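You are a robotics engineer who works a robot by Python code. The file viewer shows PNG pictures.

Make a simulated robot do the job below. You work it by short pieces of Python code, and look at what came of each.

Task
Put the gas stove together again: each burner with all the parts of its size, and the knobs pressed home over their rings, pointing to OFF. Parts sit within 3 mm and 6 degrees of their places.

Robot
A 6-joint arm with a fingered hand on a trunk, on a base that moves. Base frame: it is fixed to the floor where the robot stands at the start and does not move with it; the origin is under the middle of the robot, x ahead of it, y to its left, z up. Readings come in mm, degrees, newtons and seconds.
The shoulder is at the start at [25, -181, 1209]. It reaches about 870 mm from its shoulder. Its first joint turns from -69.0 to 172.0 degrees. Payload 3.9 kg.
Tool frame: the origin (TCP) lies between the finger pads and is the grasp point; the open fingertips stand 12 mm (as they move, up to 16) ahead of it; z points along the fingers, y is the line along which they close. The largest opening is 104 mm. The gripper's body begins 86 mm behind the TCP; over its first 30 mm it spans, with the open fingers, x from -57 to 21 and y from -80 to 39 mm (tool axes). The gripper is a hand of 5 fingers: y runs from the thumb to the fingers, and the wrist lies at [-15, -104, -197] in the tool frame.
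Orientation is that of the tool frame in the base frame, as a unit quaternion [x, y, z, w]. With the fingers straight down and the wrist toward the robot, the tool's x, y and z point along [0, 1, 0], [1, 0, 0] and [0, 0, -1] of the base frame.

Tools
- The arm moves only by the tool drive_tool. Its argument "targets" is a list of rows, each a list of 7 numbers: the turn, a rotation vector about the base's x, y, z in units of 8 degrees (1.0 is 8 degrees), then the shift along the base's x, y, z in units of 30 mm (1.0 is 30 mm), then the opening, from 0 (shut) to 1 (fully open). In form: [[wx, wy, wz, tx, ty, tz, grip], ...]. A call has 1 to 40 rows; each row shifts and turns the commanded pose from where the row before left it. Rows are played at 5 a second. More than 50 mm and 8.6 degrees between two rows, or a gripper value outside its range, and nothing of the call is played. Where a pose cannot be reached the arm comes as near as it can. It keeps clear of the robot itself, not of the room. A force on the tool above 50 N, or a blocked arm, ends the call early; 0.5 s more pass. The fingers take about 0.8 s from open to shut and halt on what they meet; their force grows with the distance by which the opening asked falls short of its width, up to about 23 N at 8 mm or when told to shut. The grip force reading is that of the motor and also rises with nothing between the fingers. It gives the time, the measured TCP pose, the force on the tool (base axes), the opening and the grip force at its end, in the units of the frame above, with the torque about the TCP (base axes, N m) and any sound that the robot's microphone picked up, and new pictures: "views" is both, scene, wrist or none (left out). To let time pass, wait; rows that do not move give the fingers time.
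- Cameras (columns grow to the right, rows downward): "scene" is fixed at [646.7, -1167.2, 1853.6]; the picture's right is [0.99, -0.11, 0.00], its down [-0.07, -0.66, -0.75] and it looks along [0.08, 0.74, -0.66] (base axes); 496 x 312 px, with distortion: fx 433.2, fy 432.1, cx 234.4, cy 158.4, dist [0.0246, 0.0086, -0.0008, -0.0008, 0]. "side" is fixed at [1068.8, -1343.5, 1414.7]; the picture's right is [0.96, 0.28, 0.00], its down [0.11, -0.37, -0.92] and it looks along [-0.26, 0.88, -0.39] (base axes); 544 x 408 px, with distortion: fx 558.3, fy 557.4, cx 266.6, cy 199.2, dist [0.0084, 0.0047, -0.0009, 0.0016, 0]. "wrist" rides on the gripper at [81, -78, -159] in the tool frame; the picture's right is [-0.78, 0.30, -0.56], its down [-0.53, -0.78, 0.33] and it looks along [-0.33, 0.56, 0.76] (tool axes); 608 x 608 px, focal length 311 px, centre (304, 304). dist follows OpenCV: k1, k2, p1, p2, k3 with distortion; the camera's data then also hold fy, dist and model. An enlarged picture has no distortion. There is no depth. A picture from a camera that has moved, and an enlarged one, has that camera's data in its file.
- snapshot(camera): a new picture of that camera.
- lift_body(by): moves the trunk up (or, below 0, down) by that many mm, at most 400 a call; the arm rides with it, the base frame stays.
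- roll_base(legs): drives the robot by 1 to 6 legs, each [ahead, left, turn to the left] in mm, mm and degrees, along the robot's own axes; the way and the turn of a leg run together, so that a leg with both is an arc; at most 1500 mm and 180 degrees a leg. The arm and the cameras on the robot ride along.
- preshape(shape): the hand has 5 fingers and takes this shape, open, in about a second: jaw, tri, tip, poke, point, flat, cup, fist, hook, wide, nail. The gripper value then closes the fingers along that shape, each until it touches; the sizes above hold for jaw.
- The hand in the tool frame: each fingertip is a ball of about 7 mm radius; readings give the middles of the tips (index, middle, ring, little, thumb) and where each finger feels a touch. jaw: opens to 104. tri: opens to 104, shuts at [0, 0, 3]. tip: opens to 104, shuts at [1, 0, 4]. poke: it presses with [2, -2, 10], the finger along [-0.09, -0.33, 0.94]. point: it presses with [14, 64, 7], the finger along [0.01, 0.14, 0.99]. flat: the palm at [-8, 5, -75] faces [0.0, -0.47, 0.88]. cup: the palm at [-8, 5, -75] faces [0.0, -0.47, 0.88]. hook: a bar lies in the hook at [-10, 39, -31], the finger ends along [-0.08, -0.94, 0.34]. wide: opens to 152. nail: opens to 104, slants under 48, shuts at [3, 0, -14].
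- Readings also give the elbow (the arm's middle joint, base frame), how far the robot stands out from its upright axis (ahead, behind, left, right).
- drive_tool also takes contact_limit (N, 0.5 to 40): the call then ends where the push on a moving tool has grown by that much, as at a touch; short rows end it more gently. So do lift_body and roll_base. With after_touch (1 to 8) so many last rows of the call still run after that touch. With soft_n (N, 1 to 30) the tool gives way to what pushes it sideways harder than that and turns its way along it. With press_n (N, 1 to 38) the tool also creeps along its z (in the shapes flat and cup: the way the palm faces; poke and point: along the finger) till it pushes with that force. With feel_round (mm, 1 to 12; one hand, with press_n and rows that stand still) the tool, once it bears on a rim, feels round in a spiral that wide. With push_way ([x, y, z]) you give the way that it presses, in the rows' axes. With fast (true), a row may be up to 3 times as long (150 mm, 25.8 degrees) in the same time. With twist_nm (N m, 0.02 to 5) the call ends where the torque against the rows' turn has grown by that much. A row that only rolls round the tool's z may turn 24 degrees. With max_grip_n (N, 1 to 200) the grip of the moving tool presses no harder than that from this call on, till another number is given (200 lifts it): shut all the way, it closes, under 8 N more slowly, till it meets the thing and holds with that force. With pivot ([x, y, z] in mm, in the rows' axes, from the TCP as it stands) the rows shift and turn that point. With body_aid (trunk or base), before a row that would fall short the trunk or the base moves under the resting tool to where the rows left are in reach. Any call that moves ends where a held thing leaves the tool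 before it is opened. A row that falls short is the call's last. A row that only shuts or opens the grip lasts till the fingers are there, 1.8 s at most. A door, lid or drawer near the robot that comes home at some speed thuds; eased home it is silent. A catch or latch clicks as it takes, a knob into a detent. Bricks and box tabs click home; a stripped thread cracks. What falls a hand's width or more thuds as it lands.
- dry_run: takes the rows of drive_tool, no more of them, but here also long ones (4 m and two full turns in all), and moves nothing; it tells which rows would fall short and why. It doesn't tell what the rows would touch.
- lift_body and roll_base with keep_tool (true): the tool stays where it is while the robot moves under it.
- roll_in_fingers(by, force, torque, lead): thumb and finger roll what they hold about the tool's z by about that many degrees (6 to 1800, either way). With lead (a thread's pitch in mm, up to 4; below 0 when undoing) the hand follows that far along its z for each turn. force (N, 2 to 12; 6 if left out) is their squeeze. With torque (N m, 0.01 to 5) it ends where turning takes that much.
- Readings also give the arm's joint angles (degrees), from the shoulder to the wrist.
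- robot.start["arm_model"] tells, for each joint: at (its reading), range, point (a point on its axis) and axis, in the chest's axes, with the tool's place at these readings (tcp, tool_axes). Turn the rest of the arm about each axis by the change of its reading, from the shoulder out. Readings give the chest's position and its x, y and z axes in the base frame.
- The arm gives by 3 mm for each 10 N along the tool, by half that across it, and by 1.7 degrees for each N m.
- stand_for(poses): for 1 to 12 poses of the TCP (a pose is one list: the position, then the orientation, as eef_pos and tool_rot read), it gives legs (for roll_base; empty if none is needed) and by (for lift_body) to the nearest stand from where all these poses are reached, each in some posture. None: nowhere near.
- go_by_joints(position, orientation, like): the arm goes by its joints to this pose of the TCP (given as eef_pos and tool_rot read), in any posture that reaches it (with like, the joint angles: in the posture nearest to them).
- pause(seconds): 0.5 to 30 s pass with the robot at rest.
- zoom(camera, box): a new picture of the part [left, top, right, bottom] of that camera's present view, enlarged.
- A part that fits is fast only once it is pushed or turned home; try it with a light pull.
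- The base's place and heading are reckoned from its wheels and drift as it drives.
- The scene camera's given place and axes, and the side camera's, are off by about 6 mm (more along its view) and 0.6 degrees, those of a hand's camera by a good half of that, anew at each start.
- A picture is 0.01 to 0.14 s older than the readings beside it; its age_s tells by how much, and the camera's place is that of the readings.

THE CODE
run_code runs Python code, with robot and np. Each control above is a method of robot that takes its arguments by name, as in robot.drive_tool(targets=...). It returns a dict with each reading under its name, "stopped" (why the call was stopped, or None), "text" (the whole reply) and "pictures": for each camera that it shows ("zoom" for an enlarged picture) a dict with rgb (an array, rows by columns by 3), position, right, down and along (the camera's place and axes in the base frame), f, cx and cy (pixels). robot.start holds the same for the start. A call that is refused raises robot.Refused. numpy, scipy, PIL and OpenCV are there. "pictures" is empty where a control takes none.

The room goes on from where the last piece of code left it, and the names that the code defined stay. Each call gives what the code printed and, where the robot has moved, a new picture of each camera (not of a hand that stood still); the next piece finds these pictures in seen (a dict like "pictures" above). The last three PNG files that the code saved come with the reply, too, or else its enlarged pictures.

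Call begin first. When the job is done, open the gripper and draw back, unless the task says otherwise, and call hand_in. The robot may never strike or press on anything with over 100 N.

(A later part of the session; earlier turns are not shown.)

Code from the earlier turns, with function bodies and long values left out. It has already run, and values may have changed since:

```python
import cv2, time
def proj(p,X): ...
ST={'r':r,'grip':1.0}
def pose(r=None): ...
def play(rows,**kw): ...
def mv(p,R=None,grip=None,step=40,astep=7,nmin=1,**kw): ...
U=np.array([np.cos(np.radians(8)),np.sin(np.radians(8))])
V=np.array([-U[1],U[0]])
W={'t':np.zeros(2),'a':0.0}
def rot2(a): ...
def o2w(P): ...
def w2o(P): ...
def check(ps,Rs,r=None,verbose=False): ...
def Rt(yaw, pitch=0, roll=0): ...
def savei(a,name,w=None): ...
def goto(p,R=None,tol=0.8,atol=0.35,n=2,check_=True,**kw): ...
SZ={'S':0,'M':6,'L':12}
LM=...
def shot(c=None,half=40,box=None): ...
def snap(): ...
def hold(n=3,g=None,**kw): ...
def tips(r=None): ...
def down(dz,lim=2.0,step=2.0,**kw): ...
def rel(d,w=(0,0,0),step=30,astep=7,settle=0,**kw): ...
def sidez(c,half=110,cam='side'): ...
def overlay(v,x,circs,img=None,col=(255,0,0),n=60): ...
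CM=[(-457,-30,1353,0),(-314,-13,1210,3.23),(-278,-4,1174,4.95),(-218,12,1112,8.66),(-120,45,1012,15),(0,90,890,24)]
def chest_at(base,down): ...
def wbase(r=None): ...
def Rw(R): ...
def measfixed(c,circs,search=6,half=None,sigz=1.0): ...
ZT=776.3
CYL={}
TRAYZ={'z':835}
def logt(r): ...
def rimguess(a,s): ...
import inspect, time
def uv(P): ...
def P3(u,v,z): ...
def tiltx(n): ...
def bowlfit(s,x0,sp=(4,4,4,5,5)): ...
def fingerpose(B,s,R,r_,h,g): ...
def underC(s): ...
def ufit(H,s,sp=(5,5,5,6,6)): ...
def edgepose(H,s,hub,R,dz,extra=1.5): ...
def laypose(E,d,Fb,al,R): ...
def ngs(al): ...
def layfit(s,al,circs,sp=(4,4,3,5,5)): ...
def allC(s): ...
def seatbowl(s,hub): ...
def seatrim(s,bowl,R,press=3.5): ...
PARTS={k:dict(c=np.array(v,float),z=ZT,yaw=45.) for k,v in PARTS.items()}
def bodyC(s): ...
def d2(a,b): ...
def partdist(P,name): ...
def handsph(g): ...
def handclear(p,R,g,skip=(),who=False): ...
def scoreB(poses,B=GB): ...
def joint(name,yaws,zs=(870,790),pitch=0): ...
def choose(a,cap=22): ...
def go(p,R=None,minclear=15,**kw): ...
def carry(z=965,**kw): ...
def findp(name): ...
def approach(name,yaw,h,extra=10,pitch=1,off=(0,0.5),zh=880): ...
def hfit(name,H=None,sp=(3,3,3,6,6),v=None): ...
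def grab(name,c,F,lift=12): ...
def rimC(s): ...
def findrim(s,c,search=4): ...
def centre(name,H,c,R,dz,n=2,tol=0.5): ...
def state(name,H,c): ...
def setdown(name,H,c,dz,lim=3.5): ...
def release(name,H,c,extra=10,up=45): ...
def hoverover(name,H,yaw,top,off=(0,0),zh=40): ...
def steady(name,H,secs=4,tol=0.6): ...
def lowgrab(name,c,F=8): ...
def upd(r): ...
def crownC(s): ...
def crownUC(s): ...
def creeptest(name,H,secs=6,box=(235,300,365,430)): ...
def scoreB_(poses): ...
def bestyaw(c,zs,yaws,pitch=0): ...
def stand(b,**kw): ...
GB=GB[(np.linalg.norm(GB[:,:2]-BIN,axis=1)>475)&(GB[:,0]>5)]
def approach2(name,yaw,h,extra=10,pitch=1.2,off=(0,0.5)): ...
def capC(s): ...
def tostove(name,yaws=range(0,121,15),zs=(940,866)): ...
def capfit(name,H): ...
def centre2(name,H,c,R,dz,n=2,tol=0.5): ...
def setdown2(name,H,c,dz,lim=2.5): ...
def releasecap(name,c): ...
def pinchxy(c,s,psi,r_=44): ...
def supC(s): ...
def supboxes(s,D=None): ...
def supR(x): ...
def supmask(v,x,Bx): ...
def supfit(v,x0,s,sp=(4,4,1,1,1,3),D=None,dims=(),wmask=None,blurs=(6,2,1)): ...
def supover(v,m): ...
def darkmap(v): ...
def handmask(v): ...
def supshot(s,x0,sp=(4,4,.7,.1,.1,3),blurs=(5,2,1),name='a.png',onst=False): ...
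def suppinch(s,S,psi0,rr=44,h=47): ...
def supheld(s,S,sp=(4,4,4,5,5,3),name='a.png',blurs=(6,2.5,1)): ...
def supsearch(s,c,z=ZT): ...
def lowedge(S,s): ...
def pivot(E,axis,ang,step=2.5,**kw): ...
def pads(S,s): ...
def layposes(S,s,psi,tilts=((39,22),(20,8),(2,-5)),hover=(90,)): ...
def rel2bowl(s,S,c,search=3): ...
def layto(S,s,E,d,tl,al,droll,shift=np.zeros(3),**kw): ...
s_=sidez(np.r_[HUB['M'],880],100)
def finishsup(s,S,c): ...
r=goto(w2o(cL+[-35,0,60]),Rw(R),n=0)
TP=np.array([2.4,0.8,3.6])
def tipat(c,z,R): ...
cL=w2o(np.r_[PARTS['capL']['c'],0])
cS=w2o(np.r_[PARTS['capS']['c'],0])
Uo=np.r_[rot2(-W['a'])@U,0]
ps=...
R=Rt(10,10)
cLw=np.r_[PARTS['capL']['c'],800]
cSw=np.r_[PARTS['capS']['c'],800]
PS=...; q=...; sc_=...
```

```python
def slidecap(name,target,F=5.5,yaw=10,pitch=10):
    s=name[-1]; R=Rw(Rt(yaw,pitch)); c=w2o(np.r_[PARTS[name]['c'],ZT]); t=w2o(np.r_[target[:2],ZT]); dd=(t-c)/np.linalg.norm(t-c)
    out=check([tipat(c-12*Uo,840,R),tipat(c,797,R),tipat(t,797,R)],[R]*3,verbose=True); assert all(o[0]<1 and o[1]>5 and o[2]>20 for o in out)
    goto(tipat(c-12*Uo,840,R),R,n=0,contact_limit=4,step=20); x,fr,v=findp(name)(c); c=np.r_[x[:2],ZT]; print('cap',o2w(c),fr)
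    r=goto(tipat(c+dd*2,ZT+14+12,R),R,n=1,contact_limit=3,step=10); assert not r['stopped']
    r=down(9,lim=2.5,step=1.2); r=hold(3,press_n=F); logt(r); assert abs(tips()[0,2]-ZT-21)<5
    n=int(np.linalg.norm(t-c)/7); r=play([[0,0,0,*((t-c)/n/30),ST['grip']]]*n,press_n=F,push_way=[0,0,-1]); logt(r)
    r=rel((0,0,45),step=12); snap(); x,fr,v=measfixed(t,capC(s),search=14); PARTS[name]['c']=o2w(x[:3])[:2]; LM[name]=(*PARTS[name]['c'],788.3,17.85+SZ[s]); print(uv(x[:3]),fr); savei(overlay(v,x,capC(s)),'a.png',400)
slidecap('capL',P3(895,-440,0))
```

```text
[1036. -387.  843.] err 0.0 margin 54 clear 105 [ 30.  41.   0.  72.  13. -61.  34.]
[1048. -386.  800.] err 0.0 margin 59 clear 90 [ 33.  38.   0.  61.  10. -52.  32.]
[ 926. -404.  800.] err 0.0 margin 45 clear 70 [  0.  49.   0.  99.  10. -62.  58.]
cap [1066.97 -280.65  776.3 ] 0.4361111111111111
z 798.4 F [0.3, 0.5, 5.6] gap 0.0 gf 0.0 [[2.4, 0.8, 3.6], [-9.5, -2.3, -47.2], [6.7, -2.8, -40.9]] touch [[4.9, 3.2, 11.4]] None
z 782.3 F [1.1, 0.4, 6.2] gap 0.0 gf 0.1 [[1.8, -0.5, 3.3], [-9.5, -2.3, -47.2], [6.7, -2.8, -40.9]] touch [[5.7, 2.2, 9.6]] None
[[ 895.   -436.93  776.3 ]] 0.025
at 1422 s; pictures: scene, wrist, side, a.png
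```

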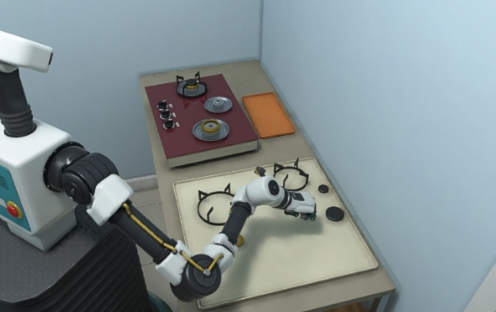

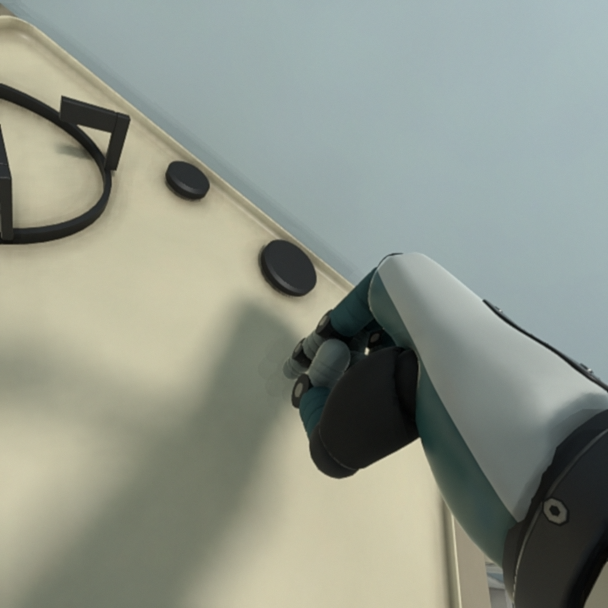

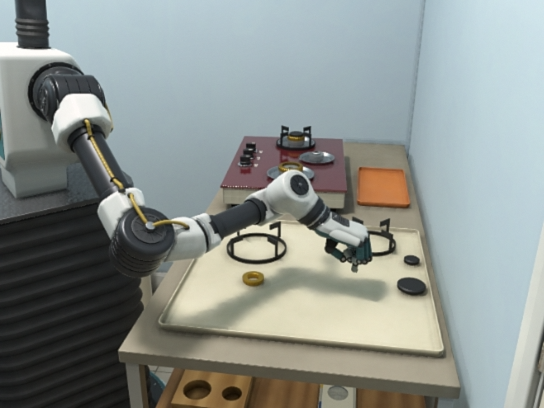

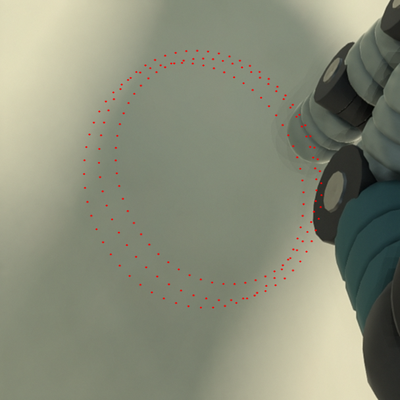

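```python
PARTS['capL']['c']=np.array([1066.7,-281.8]); LM['capL']=(1066.7,-281.8,788.3,29.85)
R=Rw(Rt(10,36)); c=w2o(np.r_[PARTS['capL']['c'],ZT]); t=w2o(P3(895,-440,ZT))
out=check([tipat(c-60*Uo,840,R),tipat(c,797,R),tipat(c-50*Uo,797,R),tipat(t,797,R)],[R]*4,verbose=True)
assert all(o[0]<1 and o[1]>5 and o[2]>20 for o in out[:3])
goto(tipat(c-60*Uo,840,R),R,n=0); r=goto(tipat(c+2*Uo,ZT+26,R),R,n=1,contact_limit=3,step=12); assert not r['stopped']
r=down(9,lim=2.5,step=1.2); r=hold(3,press_n=5.5,push_way=[0,0,-1]); logt(r)
r=play([[0,0,0,*(-5*Uo/30),ST['grip']]]*4,press_n=5.5,push_way=[0,0,-1]); logt(r)
s_=sidez(np.r_[PARTS['capL']['c'],800],90); savei(s_['rgb'],'c.png',700)
```

```text
[ 986. -389.  842.] err 0.0 margin 45 clear 36 [  4.  42.   0.  87. -26. -41.  75.]
[1046. -386.  799.] err 0.0 margin 59 clear -7 [ 18.  36.   0.  61. -36. -25.  78.]
[ 996. -388.  799.] err 0.0 margin 61 clear -8 [  7.  38.   0.  76. -35. -34.  80.]
[ 925. -404.  799.] err 0.0 margin 51 clear -8 [ -9.  41.   0.  93. -37. -43.  89.]
Traceback (most recent call last):
  File "code208", line 5, in <module>
    assert all(o[0]<1 and o[1]>5 and o[2]>20 for o in out[:3])
           ~~~^^^^^^^^^^^^^^^^^^^^^^^^^^^^^^^^^^^^^^^^^^^^^^^^
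AssertionError
at 1422 s; pictures: none, as the robot has not moved
```

```python
cur=wbase()
for pit in (26,34):
  for dn in (-280,-200,-120):
    Bq=np.array([[cur[0],cur[1],h,dn] for h in (30,40,51.9,60)]); Rr=Rt(10,pit)
    sc_,q=scoreB([(cLw+[-60,0,40],Rr),(cLw,Rr),(P3(930,-435,800),Rr)],Bq); sc2,q2=scoreB([(cSw+[-40,0,50],Rr),(cSw,Rr),(P3(960,-370,800),Rr)],Bq); print(pit,dn,np.round(sc_),np.round(sc2))
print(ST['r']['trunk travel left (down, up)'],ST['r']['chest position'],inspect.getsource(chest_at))
```

```text
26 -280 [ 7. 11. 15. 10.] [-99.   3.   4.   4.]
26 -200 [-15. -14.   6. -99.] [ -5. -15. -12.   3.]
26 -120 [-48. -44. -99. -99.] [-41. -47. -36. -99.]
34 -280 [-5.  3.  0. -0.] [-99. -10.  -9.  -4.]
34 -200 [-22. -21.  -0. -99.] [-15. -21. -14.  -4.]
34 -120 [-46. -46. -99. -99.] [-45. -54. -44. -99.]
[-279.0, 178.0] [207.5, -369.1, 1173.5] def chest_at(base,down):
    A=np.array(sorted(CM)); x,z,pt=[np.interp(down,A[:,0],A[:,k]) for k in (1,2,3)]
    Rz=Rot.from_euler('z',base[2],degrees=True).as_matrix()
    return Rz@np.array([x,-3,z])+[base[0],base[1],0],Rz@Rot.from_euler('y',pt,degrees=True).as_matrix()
at 1422 s; pictures: none, as the robot has not moved
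```

```python
print(sorted(CM))
for pit in (28,36):
  for dn in (-340,-400,-450):
    Bq=np.array([[cur[0],cur[1],h,dn] for h in (30,40,51.9,60)]); Rr=Rt(10,pit)
    sc_,q=scoreB([(cLw+[-60,0,40],Rr),(cLw,Rr),(P3(930,-435,800),Rr)],Bq); sc2,q2=scoreB([(cSw+[-40,0,50],Rr),(cSw,Rr),(P3(960,-370,800),Rr)],Bq); print(pit,dn,np.round(sc_),np.round(sc2),np.round(q[2]))
```

```text
[(-457, -30, 1353, 0), (-314, -13, 1210, 3.23), (-278, -4, 1174, 4.95), (-218, 12, 1112, 8.66), (-120, 45, 1012, 15), (0, 90, 890, 24)]
28 -340 [-99.  -9.   4.  10.] [-99. -99.  -5.   1.] [  4.  33.   0.  73. -29. -33.  74.]
28 -400 [-99. -99. -99.  -7.] [-99. -99. -99. -99.] [  9.  29.   0.  54. -50. -22.  92.]
28 -450 [-99. -99. -99. -99.] [-99. -99. -99. -99.] [ 120.   41.    0.   25. -137. -115.  172.]
36 -340 [-99.  -5.  -4.  -2.] [-99. -99.  -4.  -3.] [  3.  33.   0.  68. -53. -28.  98.]
36 -400 [-99. -99. -99. -99.] [-99. -99. -99. -99.] [ 161.   37.    0.    2. -159. -115.  172.]
36 -450 [-99. -99. -99. -99.] [-99. -99. -99. -99.] [  16.   30.    0.   29. -119.  -21.  160.]
at 1422 s; pictures: none, as the robot has not moved
```

```python
Vo=np.r_[rot2(-W['a'])@V,0]
def locate(name,search=10):
    snap(); x,fr,v=measfixed(w2o(np.r_[PARTS[name]['c'],ZT]),capC(name[-1]),search=search); x,fr,v=measfixed(np.r_[x[:2],ZT],capC(name[-1]),search=2)
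    savei(overlay(v,x,capC(name[-1])),'a.png',400); print(name,uv(x[:3])[0],'fr %.2f'%fr); assert fr>0.25
    PARTS[name]['c']=o2w(x[:3])[:2]; LM[name]=(*PARTS[name]['c'],788.3,17.85+SZ[name[-1]]); return np.r_[x[:2],ZT]
def nudge(name,c,L=25,umax=1038.5,thmin=15,yaw=10,pitch=12):
    R=Rw(Rt(yaw,pitch)); rr=17.85+SZ[name[-1]]+9.5; u0=uv(c)[0,0]; th=max(np.radians(thmin),np.arccos(np.clip((umax-u0)/rr,-1,1))); e=Uo*np.cos(th)+Vo*np.sin(th); s0=c+e*rr
    out=check([tipat(s0,ZT+35,R),tipat(s0,ZT+12,R),tipat(s0-e*(L+2.5),ZT+12,R)],[R]*3); assert all(o[0]<1 and o[1]>5 and o[2]>20 for o in out),out
    r=goto(tipat(s0,ZT+30,R),R,n=1,step=15,contact_limit=3); assert not r['stopped']
    r=down(18.5,lim=2.5,step=2); logt(r); print('theta %.0f'%np.degrees(th),'tip',uv(tips()[0])[0])
    if tips()[0,2]>ZT+15: raise RuntimeError('stood on something')
    r=rel(-e*(L+2.5),step=4,contact_limit=5); logt(r); r=rel(e*2+[0,0,32],step=10)
    PARTS[name]['c']=o2w(c-e*L)[:2]; return locate(name)
R=Rw(Rt(10,12)); r=goto(tipat(w2o(P3(990,-400,0)),ZT+50,R),R,n=0); c=locate('capL'); c=nudge('capL',c,L=24); c=nudge('capL',c,L=24)
```

```text
capL [1015.41 -425.49  776.4 ] fr 0.14
Traceback (most recent call last):
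  File "code211", line 15, in <module>
    R=Rw(Rt(10,12)); r=goto(tipat(w2o(P3(990,-400,0)),ZT+50,R),R,n=0); c=locate('capL'); c=nudge('capL',c,L=24); c=nudge('capL',c,L=24)
                                                                         ~~~~~~^^^^^^^^
  File "code211", line 5, in locate
    savei(overlay(v,x,capC(name[-1])),'a.png',400); print(name,uv(x[:3])[0],'fr %.2f'%fr); assert fr>0.25
                                                                                                  ^^^^^^^
AssertionError
at 1423 s; pictures: scene, wrist, side, a.png
```

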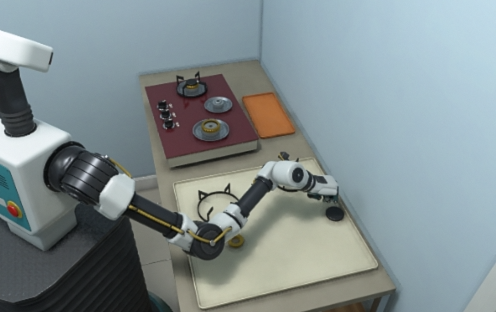

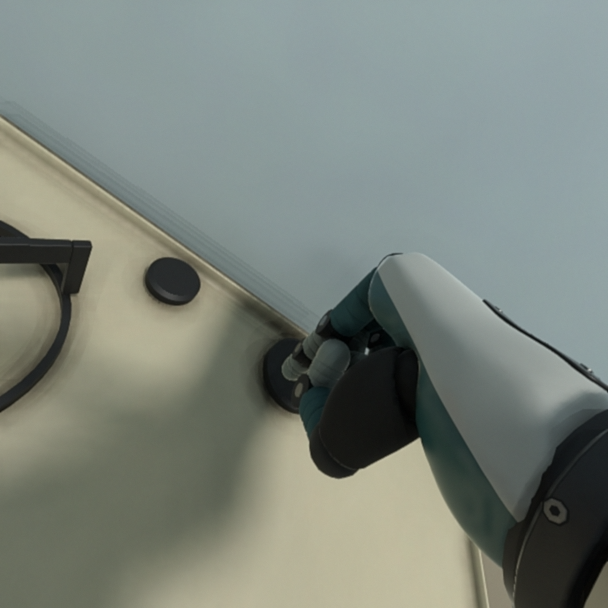

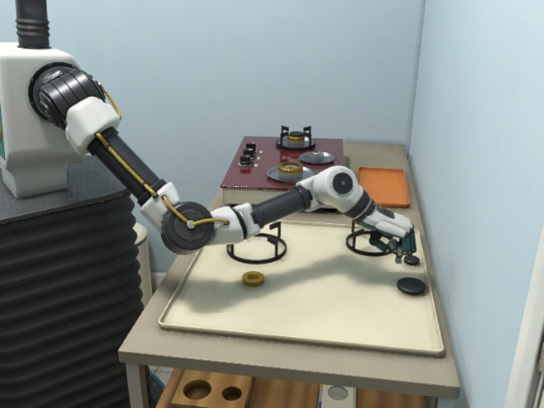

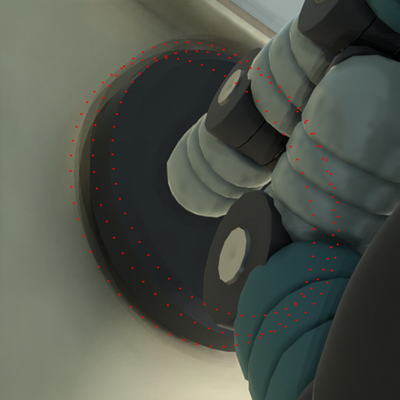

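```python
_locate=locate
def locate(name,search=10):
    R=Rw(Rt(10,12)); c=w2o(np.r_[PARTS[name]['c'],ZT]); p=pose()[0]
    if p[2]<ZT+45: mv(np.r_[p[:2],ZT+50],R)
    goto(tipat(c-Uo*15-Vo*(14+SZ[name[-1]]+12),ZT+47,R),R,n=0); return _locate(name,search)
c=locate('capL')
v=shot(c+Uo*32+Vo*45+[0,0,10],35); img=v['rgb'].copy(); v0=uv(c)[0,1]
for u_,col in ((1047,(255,0,0)),(1051,(0,200,0)),(1055,(0,0,255))):
    for q in proj(v,w2o(np.array([P3(u_,v0+t,788.5) for t in range(10,90,4)]))): cv2.circle(img,(int(q[0]),int(q[1])),2,col,-1)
savei(img,'b.png',600)
```

```text
capL [1015.87 -425.04  774.62] fr 0.59
at 1424 s; pictures: scene, wrist, side, a.png, b.png
```

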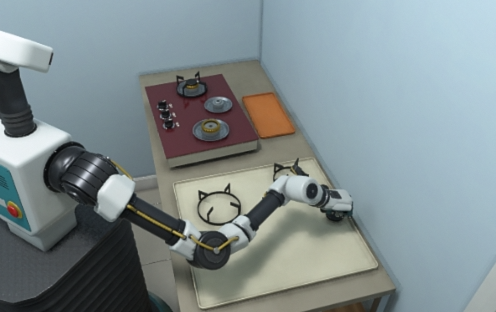

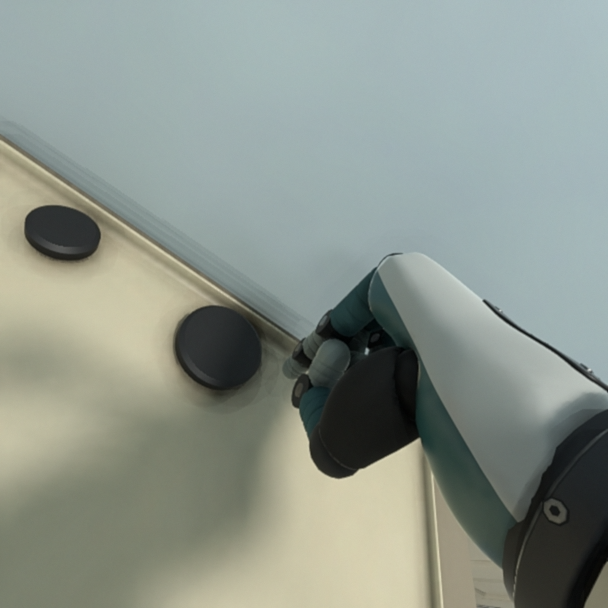

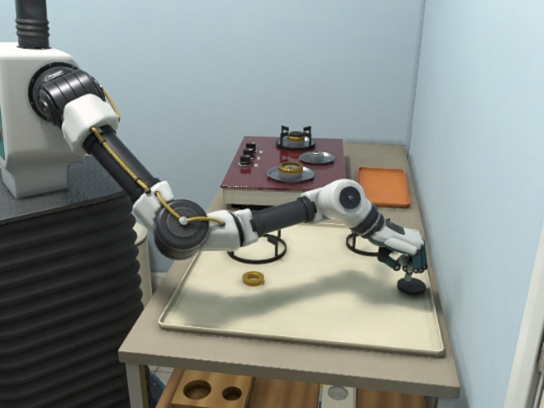

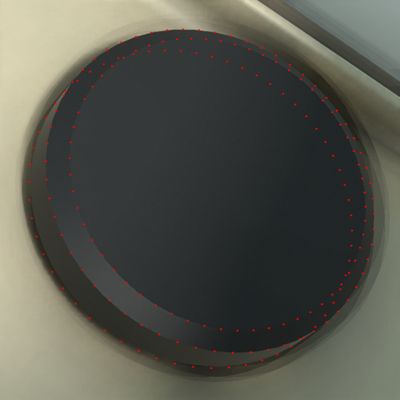

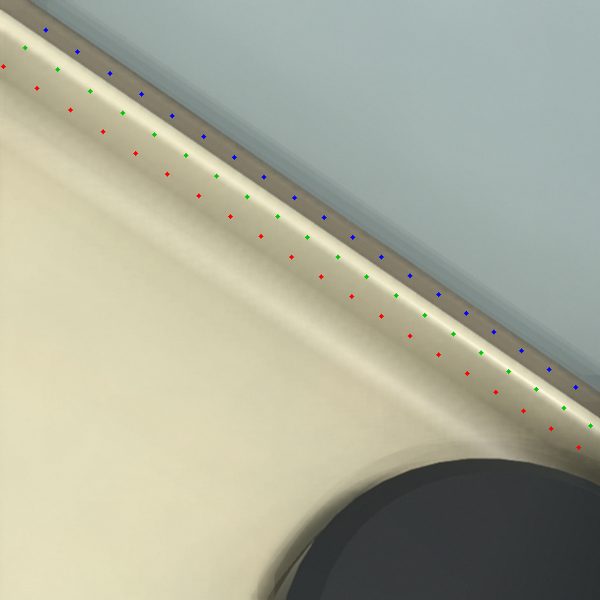

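```python
import inspect, types
names=[k for k,v in globals().items() if isinstance(v,types.FunctionType)]
print(names)
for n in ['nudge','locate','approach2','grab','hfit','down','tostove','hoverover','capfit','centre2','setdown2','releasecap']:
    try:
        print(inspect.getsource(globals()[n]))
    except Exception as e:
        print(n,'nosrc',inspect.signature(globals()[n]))
print(c, uv(c), ST.keys())
print(PARTS, LM.keys(), CYL)
```

```text
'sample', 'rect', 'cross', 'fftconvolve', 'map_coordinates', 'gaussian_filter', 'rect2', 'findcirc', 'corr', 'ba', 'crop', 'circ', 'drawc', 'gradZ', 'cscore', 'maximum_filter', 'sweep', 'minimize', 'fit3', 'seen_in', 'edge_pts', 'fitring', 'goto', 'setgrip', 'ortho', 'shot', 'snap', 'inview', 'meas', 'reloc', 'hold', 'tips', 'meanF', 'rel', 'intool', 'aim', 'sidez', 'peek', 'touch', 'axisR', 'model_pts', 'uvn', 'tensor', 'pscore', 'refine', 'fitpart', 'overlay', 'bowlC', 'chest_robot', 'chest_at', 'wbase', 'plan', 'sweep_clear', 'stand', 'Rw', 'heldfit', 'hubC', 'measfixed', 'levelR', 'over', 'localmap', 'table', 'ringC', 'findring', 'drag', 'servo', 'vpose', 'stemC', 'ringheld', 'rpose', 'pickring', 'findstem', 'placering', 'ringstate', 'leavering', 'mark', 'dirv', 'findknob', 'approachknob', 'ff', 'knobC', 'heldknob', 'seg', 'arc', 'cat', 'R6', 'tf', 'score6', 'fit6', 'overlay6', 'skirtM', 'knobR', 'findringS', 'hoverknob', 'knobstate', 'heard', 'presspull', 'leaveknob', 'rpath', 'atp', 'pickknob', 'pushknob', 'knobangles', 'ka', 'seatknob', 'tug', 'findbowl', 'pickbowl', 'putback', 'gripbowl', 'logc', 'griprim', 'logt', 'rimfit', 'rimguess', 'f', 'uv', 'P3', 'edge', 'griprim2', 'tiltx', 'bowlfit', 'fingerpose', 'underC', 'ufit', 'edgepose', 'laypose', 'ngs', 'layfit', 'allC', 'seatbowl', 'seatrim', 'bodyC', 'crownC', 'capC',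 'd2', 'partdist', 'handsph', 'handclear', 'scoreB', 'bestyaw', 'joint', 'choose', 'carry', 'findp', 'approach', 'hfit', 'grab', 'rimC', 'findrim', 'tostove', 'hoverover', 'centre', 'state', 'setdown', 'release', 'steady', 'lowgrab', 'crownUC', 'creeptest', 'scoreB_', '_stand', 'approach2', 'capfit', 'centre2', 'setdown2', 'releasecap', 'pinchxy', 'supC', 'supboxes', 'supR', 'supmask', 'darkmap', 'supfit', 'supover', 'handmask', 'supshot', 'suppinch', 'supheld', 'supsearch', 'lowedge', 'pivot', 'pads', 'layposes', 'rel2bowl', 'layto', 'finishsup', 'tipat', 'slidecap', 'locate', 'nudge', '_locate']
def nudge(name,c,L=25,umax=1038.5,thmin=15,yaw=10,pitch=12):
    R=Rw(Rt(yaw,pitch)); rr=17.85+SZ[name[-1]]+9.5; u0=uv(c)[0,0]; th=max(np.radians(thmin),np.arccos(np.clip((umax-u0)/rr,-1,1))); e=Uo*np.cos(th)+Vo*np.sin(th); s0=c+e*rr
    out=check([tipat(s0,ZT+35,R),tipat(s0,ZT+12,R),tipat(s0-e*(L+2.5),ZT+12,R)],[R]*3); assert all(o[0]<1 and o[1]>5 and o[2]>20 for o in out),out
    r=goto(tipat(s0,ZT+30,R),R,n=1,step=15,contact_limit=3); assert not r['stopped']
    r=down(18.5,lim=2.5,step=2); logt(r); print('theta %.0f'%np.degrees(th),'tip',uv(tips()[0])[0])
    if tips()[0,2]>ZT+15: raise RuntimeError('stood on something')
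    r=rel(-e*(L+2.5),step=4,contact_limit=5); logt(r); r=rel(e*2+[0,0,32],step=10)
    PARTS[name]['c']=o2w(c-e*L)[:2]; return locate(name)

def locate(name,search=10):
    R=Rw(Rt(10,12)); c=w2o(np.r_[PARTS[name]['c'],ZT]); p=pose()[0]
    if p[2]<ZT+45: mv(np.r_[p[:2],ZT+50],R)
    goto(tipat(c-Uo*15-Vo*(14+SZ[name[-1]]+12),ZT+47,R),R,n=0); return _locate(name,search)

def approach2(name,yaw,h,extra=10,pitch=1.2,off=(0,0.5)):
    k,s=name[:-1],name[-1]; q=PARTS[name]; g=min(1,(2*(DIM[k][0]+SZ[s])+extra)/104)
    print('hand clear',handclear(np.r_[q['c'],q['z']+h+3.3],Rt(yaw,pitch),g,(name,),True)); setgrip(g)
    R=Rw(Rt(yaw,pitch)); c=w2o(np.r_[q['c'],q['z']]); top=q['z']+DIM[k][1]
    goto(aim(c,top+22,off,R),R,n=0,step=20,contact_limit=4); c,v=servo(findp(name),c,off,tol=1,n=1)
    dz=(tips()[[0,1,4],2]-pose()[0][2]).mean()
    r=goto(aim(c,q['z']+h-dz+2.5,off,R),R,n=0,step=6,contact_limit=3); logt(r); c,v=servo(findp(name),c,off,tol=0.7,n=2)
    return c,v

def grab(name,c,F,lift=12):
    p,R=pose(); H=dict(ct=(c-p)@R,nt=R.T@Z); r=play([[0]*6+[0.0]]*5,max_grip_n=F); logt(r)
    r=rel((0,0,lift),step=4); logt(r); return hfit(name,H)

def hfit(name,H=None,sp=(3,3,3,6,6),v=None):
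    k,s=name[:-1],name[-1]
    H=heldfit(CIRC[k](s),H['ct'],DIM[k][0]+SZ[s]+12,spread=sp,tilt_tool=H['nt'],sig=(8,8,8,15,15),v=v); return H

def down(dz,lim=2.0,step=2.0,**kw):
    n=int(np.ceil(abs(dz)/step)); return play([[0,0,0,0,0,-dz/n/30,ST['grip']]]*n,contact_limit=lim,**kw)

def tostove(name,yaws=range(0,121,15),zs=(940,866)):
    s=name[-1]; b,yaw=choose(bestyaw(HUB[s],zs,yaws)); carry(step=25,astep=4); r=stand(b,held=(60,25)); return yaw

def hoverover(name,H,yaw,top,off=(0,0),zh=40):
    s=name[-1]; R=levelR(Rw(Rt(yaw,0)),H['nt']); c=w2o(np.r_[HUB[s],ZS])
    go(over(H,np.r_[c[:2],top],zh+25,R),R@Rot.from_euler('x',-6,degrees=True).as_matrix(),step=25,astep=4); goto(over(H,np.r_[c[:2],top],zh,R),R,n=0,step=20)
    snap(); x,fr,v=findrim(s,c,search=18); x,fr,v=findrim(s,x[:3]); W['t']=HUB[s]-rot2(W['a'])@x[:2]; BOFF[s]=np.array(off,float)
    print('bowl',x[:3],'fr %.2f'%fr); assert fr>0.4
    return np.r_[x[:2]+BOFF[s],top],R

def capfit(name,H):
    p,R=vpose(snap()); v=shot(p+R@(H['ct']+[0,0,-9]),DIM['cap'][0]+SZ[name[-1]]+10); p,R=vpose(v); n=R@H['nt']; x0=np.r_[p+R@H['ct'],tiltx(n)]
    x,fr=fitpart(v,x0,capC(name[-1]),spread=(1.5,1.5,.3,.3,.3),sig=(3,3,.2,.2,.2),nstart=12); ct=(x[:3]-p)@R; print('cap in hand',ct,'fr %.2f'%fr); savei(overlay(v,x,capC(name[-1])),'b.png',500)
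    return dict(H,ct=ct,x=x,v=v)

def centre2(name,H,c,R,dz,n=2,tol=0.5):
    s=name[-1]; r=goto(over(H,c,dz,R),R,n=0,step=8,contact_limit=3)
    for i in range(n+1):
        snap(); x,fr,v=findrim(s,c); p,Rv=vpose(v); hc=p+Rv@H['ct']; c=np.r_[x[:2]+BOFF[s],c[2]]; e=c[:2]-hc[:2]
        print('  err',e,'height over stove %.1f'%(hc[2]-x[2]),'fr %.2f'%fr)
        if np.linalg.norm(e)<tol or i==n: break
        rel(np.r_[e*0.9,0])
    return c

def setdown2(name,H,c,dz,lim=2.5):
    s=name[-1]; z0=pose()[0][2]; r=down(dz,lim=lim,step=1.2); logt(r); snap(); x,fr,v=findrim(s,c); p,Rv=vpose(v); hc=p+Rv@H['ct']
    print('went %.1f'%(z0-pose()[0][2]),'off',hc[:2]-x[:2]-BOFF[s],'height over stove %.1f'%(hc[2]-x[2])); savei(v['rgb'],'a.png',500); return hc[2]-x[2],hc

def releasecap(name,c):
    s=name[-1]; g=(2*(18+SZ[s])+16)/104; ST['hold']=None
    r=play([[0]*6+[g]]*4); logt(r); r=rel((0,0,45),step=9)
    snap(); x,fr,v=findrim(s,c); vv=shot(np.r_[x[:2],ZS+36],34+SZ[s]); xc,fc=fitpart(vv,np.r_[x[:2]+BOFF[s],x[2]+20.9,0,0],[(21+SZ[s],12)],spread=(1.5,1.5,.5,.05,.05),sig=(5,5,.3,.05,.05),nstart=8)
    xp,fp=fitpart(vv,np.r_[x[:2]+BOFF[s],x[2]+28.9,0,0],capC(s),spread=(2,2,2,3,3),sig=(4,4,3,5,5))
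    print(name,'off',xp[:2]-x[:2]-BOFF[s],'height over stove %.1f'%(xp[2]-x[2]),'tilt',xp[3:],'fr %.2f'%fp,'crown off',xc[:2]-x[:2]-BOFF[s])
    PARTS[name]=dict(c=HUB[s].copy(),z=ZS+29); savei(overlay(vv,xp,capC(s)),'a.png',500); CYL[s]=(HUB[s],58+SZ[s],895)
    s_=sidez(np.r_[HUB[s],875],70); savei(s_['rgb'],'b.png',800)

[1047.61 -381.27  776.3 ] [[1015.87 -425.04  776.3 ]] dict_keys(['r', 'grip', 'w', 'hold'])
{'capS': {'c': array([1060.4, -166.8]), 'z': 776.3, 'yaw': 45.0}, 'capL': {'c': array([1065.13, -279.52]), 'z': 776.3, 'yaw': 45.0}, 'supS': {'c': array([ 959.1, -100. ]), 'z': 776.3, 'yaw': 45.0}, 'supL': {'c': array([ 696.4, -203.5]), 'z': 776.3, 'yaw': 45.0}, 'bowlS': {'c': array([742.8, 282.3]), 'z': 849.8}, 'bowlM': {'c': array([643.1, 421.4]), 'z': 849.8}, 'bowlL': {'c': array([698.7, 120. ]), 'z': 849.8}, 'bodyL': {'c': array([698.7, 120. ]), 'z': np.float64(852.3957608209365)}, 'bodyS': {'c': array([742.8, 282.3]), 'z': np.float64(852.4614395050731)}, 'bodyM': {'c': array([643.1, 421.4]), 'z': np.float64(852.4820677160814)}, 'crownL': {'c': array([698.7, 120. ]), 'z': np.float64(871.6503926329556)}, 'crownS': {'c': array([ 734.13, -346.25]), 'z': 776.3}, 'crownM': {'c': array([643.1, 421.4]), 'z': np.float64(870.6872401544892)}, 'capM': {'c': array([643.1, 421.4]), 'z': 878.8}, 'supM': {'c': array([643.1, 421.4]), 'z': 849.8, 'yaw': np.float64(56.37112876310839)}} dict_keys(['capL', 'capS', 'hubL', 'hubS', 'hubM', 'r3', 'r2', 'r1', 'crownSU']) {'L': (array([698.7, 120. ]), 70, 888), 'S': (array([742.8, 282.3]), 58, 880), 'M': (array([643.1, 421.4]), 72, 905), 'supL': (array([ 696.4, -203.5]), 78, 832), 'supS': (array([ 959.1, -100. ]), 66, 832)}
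at 1424 s; pictures: none, as the robot has not moved
```

```python
c=nudge('capL',c,L=24); print(c, uv(c))
```

```text
z 790.1 F [1.1, -1.0, 0.0] gap 0.0 gf 0.0 [[2.7, 0.8, 3.5], [-9.5, -2.3, -47.2], [6.7, -2.8, -40.9]] touch [] None
theta 55 tip [1037.53 -391.92  786.85]
z 789.9 F [-0.1, 0.8, -0.2] gap 0.0 gf 0.0 [[2.6, 0.0, 2.5], [-9.5, -2.3, -47.2], [6.7, -2.8, -40.9]] touch [] None
capL [1005.6  -445.72  775.77] fr 0.60
[1038.19 -402.34  776.3 ] [[1005.6  -445.72  776.3 ]]
at 1436 s; pictures: scene, wrist, side, a.png
```

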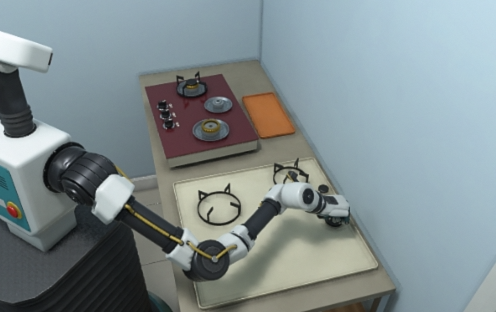

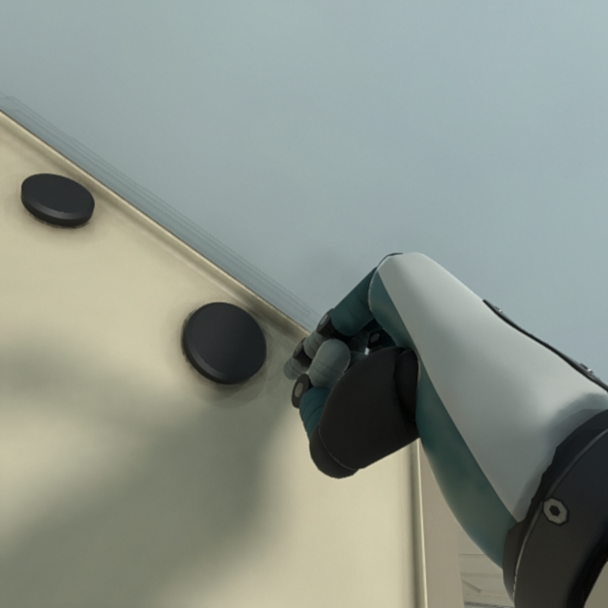

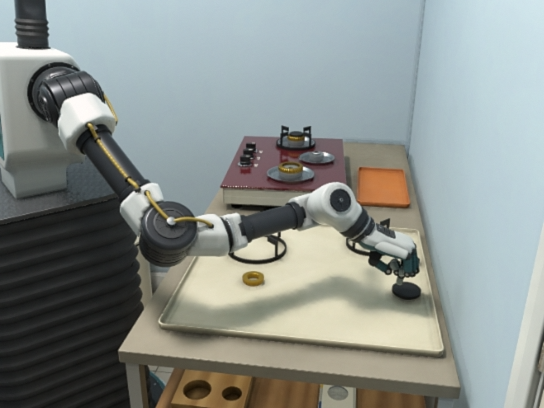

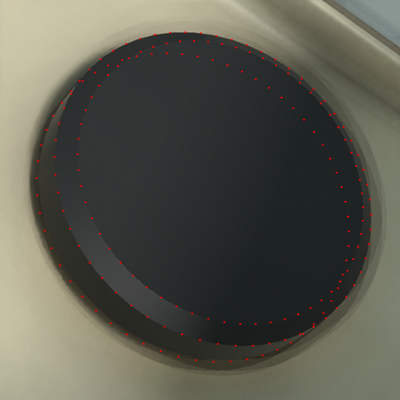

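```python
c=nudge('capL',c,L=26); print(c, uv(c))
```

```text
z 790.8 F [-0.2, -0.1, 0.7] gap 0.0 gf 0.0 [[2.6, 0.0, 2.5], [-9.5, -2.3, -47.2], [6.7, -2.8, -40.9]] touch [] None
theta 33 tip [1038.86 -426.29  788.34]
z 790.3 F [0.1, -0.7, 0.0] gap 0.0 gf 0.1 [[2.6, 0.0, 2.5], [-9.5, -2.3, -47.2], [6.7, -2.8, -40.9]] touch [[-1.0, -4.4, 4.0]] None
capL [ 983.89 -459.37  775.17] fr 0.61
[1017.04 -416.86  776.3 ] [[ 983.89 -459.37  776.3 ]]
at 1446 s; pictures: scene, wrist, side, a.png
```

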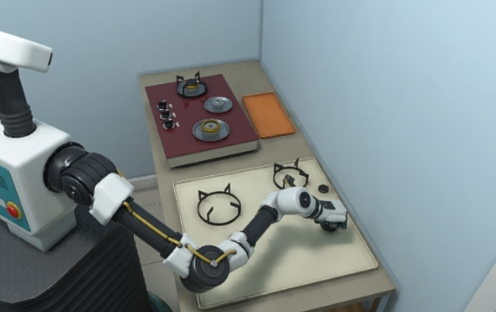

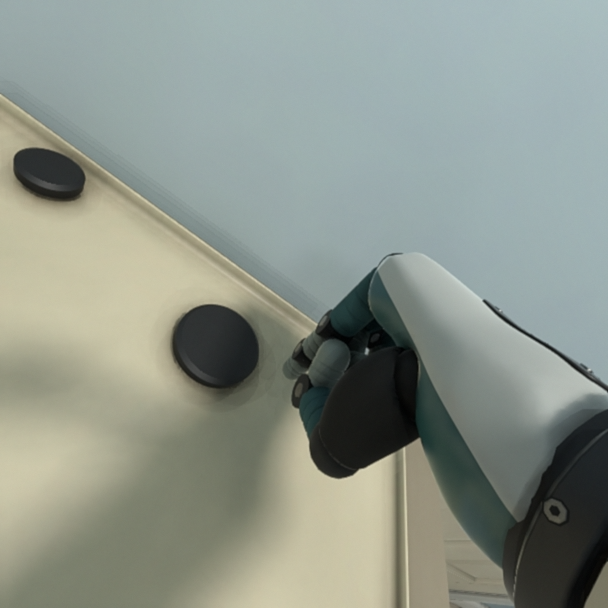

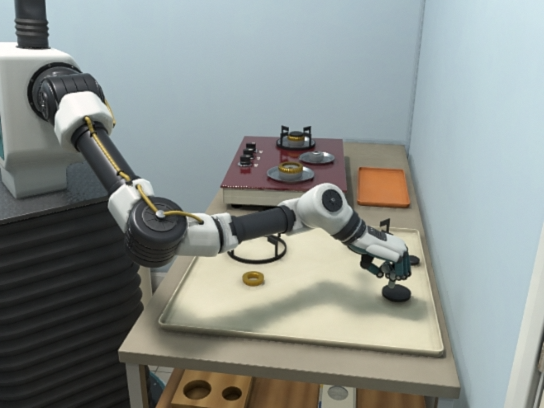

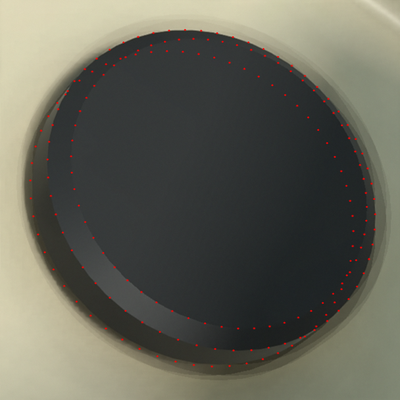

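```python
cs=w2o(np.r_[PARTS['capS']['c'],ZT]); print(uv(cs), uv(w2o(np.r_[PARTS['supS']['c'],ZT])))
R=Rw(Rt(10,12)); rr=27.35; th=np.radians(65); e=Uo*np.cos(th)+Vo*np.sin(th); s0=cs+e*rr
print(check([tipat(s0,ZT+47,R),tipat(s0,ZT+12,R),tipat(s0-e*26,ZT+12,R)],[R]*3))
```

```text
[[1026.87 -312.76  776.3 ]] [[ 935.85 -232.51  776.3 ]]
[(np.float64(2.633544372216892e-13), np.float64(37.14439347771649), np.float64(63.23543403080747), array([ 54.42,  21.76,   0.  ,  39.14, -11.89, -47.65,  35.11])), (np.float64(3.3222090900977456e-13), np.float64(27.675061359462628), np.float64(47.20400565115824), array([ 55.82,  20.89,   0.  ,  29.68, -15.25, -39.81,  38.49])), (np.float64(2.415884539644254e-13), np.float64(41.016198057869595), np.float64(51.988746397795026), array([ 47.98,  23.27,   0.  ,  43.02,  -9.86, -45.7 ,  36.31]))]
at 1446 s; pictures: none, as the robot has not moved
```

```python
R=Rw(Rt(10,12)); rel((0,0,15),step=10)
p=pose()[0]; cs=w2o(np.r_[PARTS['capS']['c'],ZT])
goto(tipat(cs-Uo*5-Vo*35,ZT+60,R),R,n=0,step=20,contact_limit=4)
cs=_locate('capS',14); print(uv(cs))
s_=sidez(np.r_[PARTS['capS']['c'],800],120); savei(s_['rgb'],'b.png',700)
```

```text
capS [1026.23 -312.19  776.23] fr 0.44
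[[1026.23 -312.19  776.3 ]]
at 1454 s; pictures: scene, wrist, side, a.png, b.png
```

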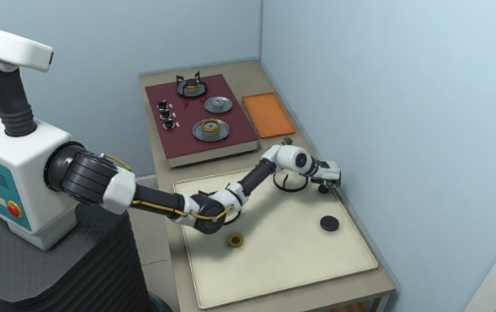

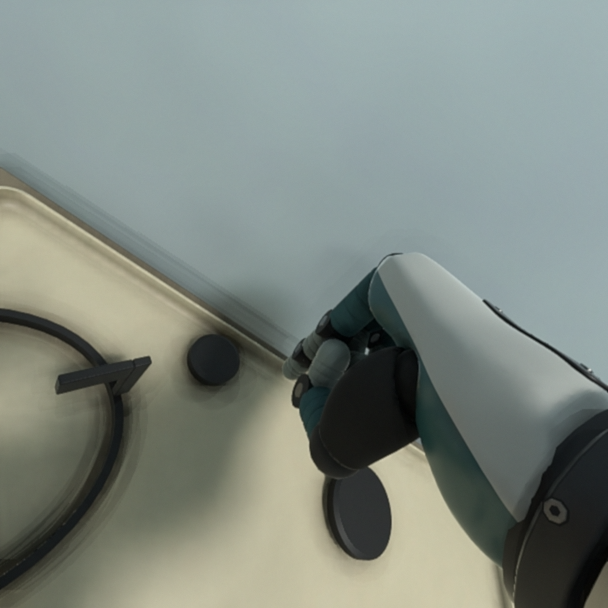

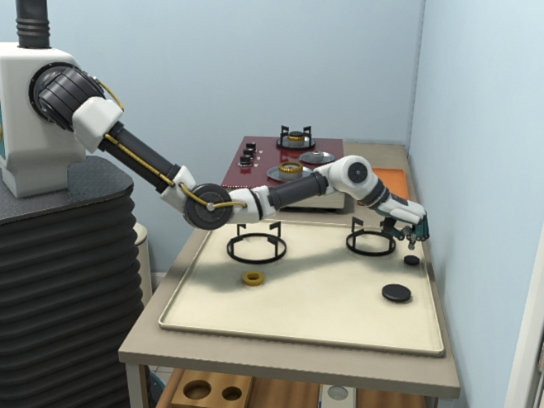

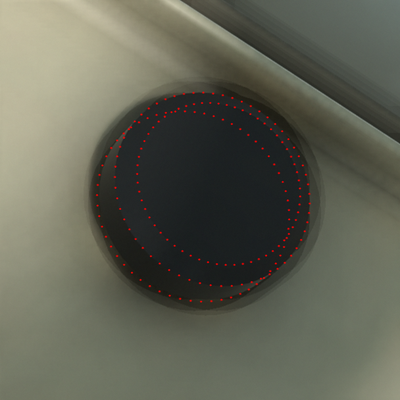

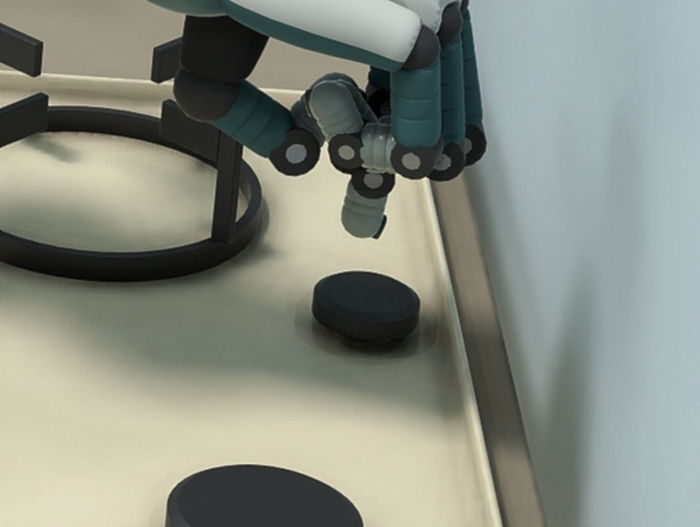

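```python
def nudge(name,c,L=25,umax=1038.5,thmin=15,yaw=10,pitch=12,roll=0):
    R=Rw(Rt(yaw,pitch,roll)); rr=17.85+SZ[name[-1]]+9.5; u0=uv(c)[0,0]; th=max(np.radians(thmin),np.arccos(np.clip((umax-u0)/rr,-1,1))); e=Uo*np.cos(th)+Vo*np.sin(th); s0=c+e*rr
    out=check([tipat(s0,ZT+35,R),tipat(s0,ZT+12,R),tipat(s0-e*(L+2.5),ZT+12,R)],[R]*3); assert all(o[0]<1 and o[1]>5 and o[2]>20 for o in out),out
    r=goto(tipat(s0,ZT+32,R),R,n=1,step=15,contact_limit=3); assert not r['stopped']
    r=down(20.5,lim=2.5,step=2); logt(r); print('theta %.0f'%np.degrees(th),'tip',uv(tips()[0])[0])
    if tips()[0,2]>ZT+15: raise RuntimeError('stood on something')
    r=rel(-e*(L+2.5),step=4,contact_limit=5); logt(r); r=rel(e*2+[0,0,32],step=10)
    PARTS[name]['c']=o2w(c-e*L)[:2]; return locate(name)
print(Rw(Rt(10,12,15))[:,2]@Vo)
cs=nudge('capS',cs,L=24,roll=15); print(uv(cs))
```

```text
0.2656701502414529
z 792.1 F [-0.1, 0.2, -0.7] gap 0.0 gf 0.2 [[2.4, 0.0, 3.4], [-9.5, -2.3, -47.2], [6.7, -2.8, -40.9]] touch [] None
theta 63 tip [1037.79 -286.82  789.5 ]
z 790.9 F [-0.1, 0.3, -0.6] gap 0.0 gf 0.0 [[1.8, -0.6, 2.8], [-9.5, -2.3, -47.2], [6.7, -2.8, -40.9]] touch [[-4.9, -2.4, 5.2]] None
capS [1019.27 -333.09  776.06] fr 0.46
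[[1019.27 -333.09  776.3 ]]
at 1466 s; pictures: scene, wrist, side, a.png
```

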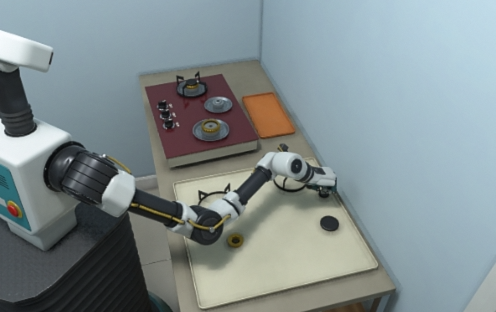

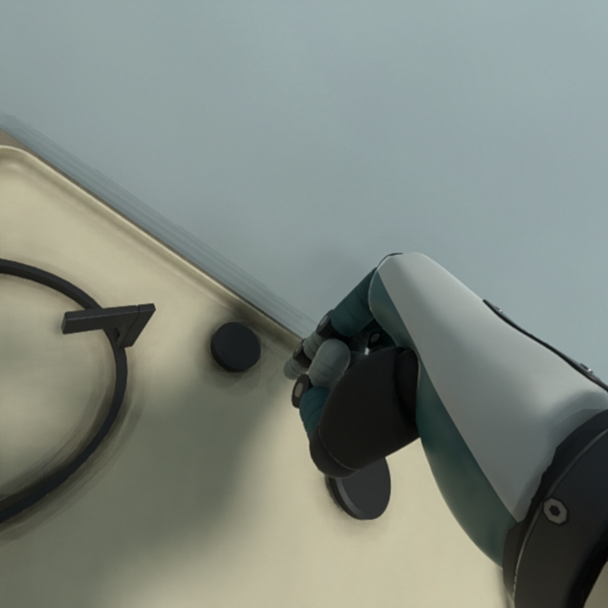

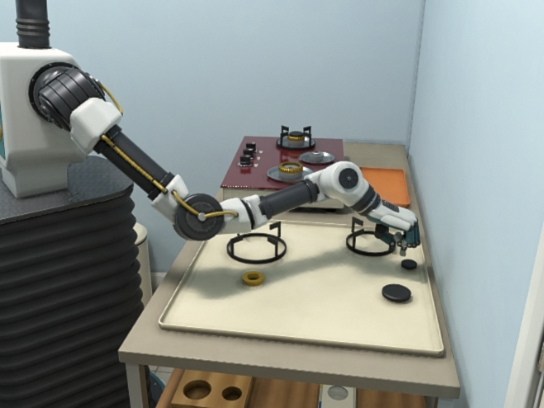

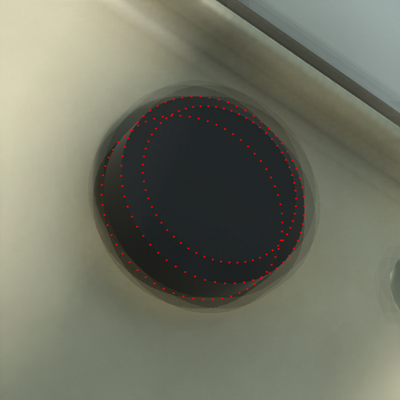

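```python
cs=nudge('capS',cs,L=22,roll=10); print(uv(cs))
cs=nudge('capS',cs,L=18,roll=0,thmin=20); print(uv(cs))
```

```text
z 790.6 F [-0.1, 0.5, 0.7] gap 0.0 gf 0.1 [[1.8, -0.6, 2.8], [-9.5, -2.3, -47.2], [6.7, -2.8, -40.9]] touch [] None
theta 45 tip [1038.6  -315.05  788.09]
z 789.7 F [0.4, -0.3, 0.8] gap 0.0 gf 0.0 [[1.8, -0.6, 2.8], [-9.5, -2.3, -47.2], [6.7, -2.8, -40.9]] touch [] None
capS [1002.24 -349.95  774.17] fr 0.46
[[1002.24 -349.95  776.3 ]]
z 792.0 F [-0.8, 0.3, -0.2] gap 0.0 gf 0.0 [[1.8, -0.6, 2.8], [-9.5, -2.3, -47.2], [6.7, -2.8, -40.9]] touch [] None
theta 20 tip [1026.35 -340.04  789.14]
z 790.6 F [0.2, -0.4, -0.5] gap 0.0 gf 0.0 [[1.8, -0.6, 2.8], [-9.5, -2.3, -47.2], [6.7, -2.8, -40.9]] touch [] None
capS [ 984.37 -355.36  776.46] fr 0.46
[[ 984.37 -355.36  776.3 ]]
at 1486 s; pictures: scene, wrist, side, a.png
```

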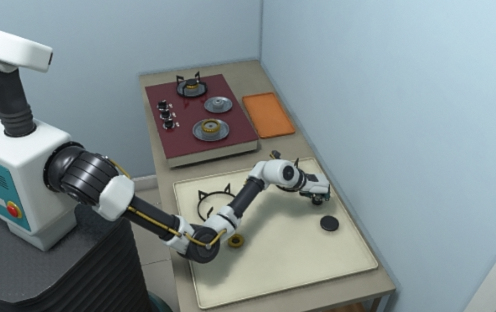

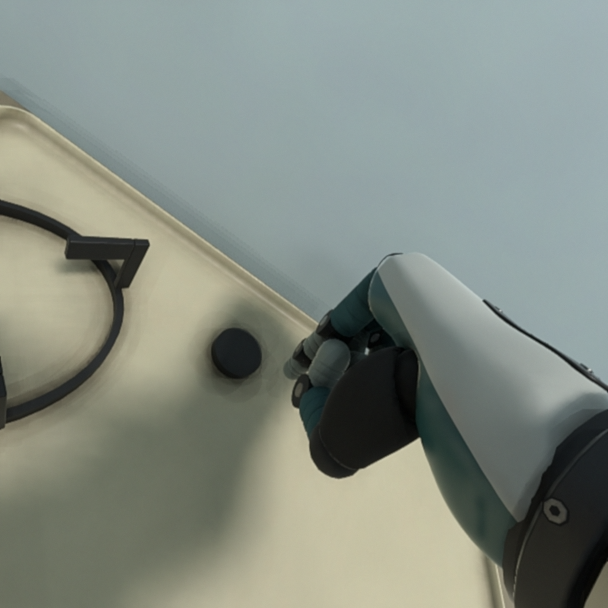

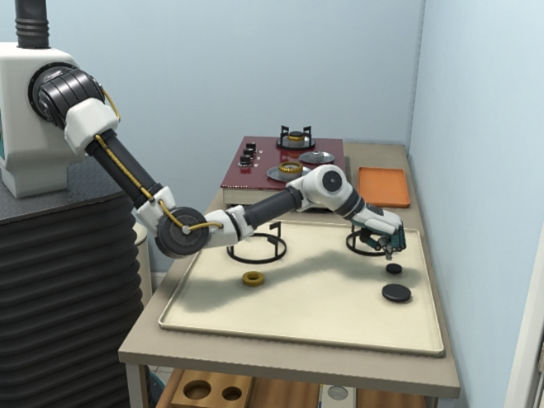

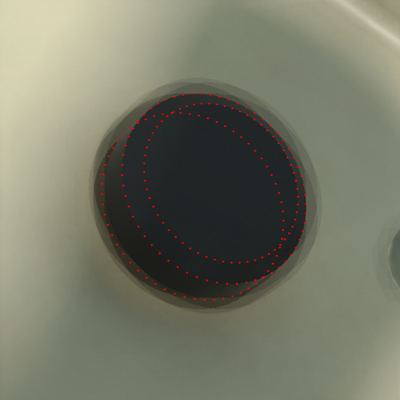

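```python
c=w2o(np.r_[PARTS['capL']['c'],ZT])
R=Rw(Rt(10,8)); go(np.r_[(c-Uo*35)[:2],ZT+75],R,step=20)
upd(robot.preshape(shape='tri')); ST['grip']=1
g=(2*29.85+10)/104
for yaw in (0,8,15,25):
    R=Rw(Rt(yaw,1.2)); o=check([np.r_[c[:2],ZT+45],np.r_[c[:2],ZT+11]],[R,R])
    print(yaw,handclear(np.r_[PARTS['capL']['c'],ZT+12.3],Rt(yaw,1.2),g,('capL',),True),[np.round(x[:3],1) for x in o],np.round(o[-1][3]))
```

```text
0 (np.float64(12.408100123256823), 'trayrim') [array([  0. ,  45. , 108.4]), array([ 0. , 50.1, 91.4])] [ 30.  39.   0.  65.  11. -65.  40.]
8 (np.float64(13.117619597249767), 'trayrim') [array([  0. ,  48.1, 112.7]), array([ 0. , 53. , 95.7])] [ 28.  42.   0.  66.  18. -62.  32.]
15 (np.float64(12.44990132915229), 'trayrim') [array([  0. ,  50.6, 116.2]), array([ 0. , 55.2, 99. ])] [ 28.  43.   0.  67.  25. -60.  24.]
25 (np.float64(12.635805498119524), 'trayrim') [array([  0. ,  52.7, 111. ]), array([ 0. , 57.5, 99. ])] [ 27.  46.   0.  66.  34. -57.  12.]
at 1488 s; pictures: scene, wrist, side
```

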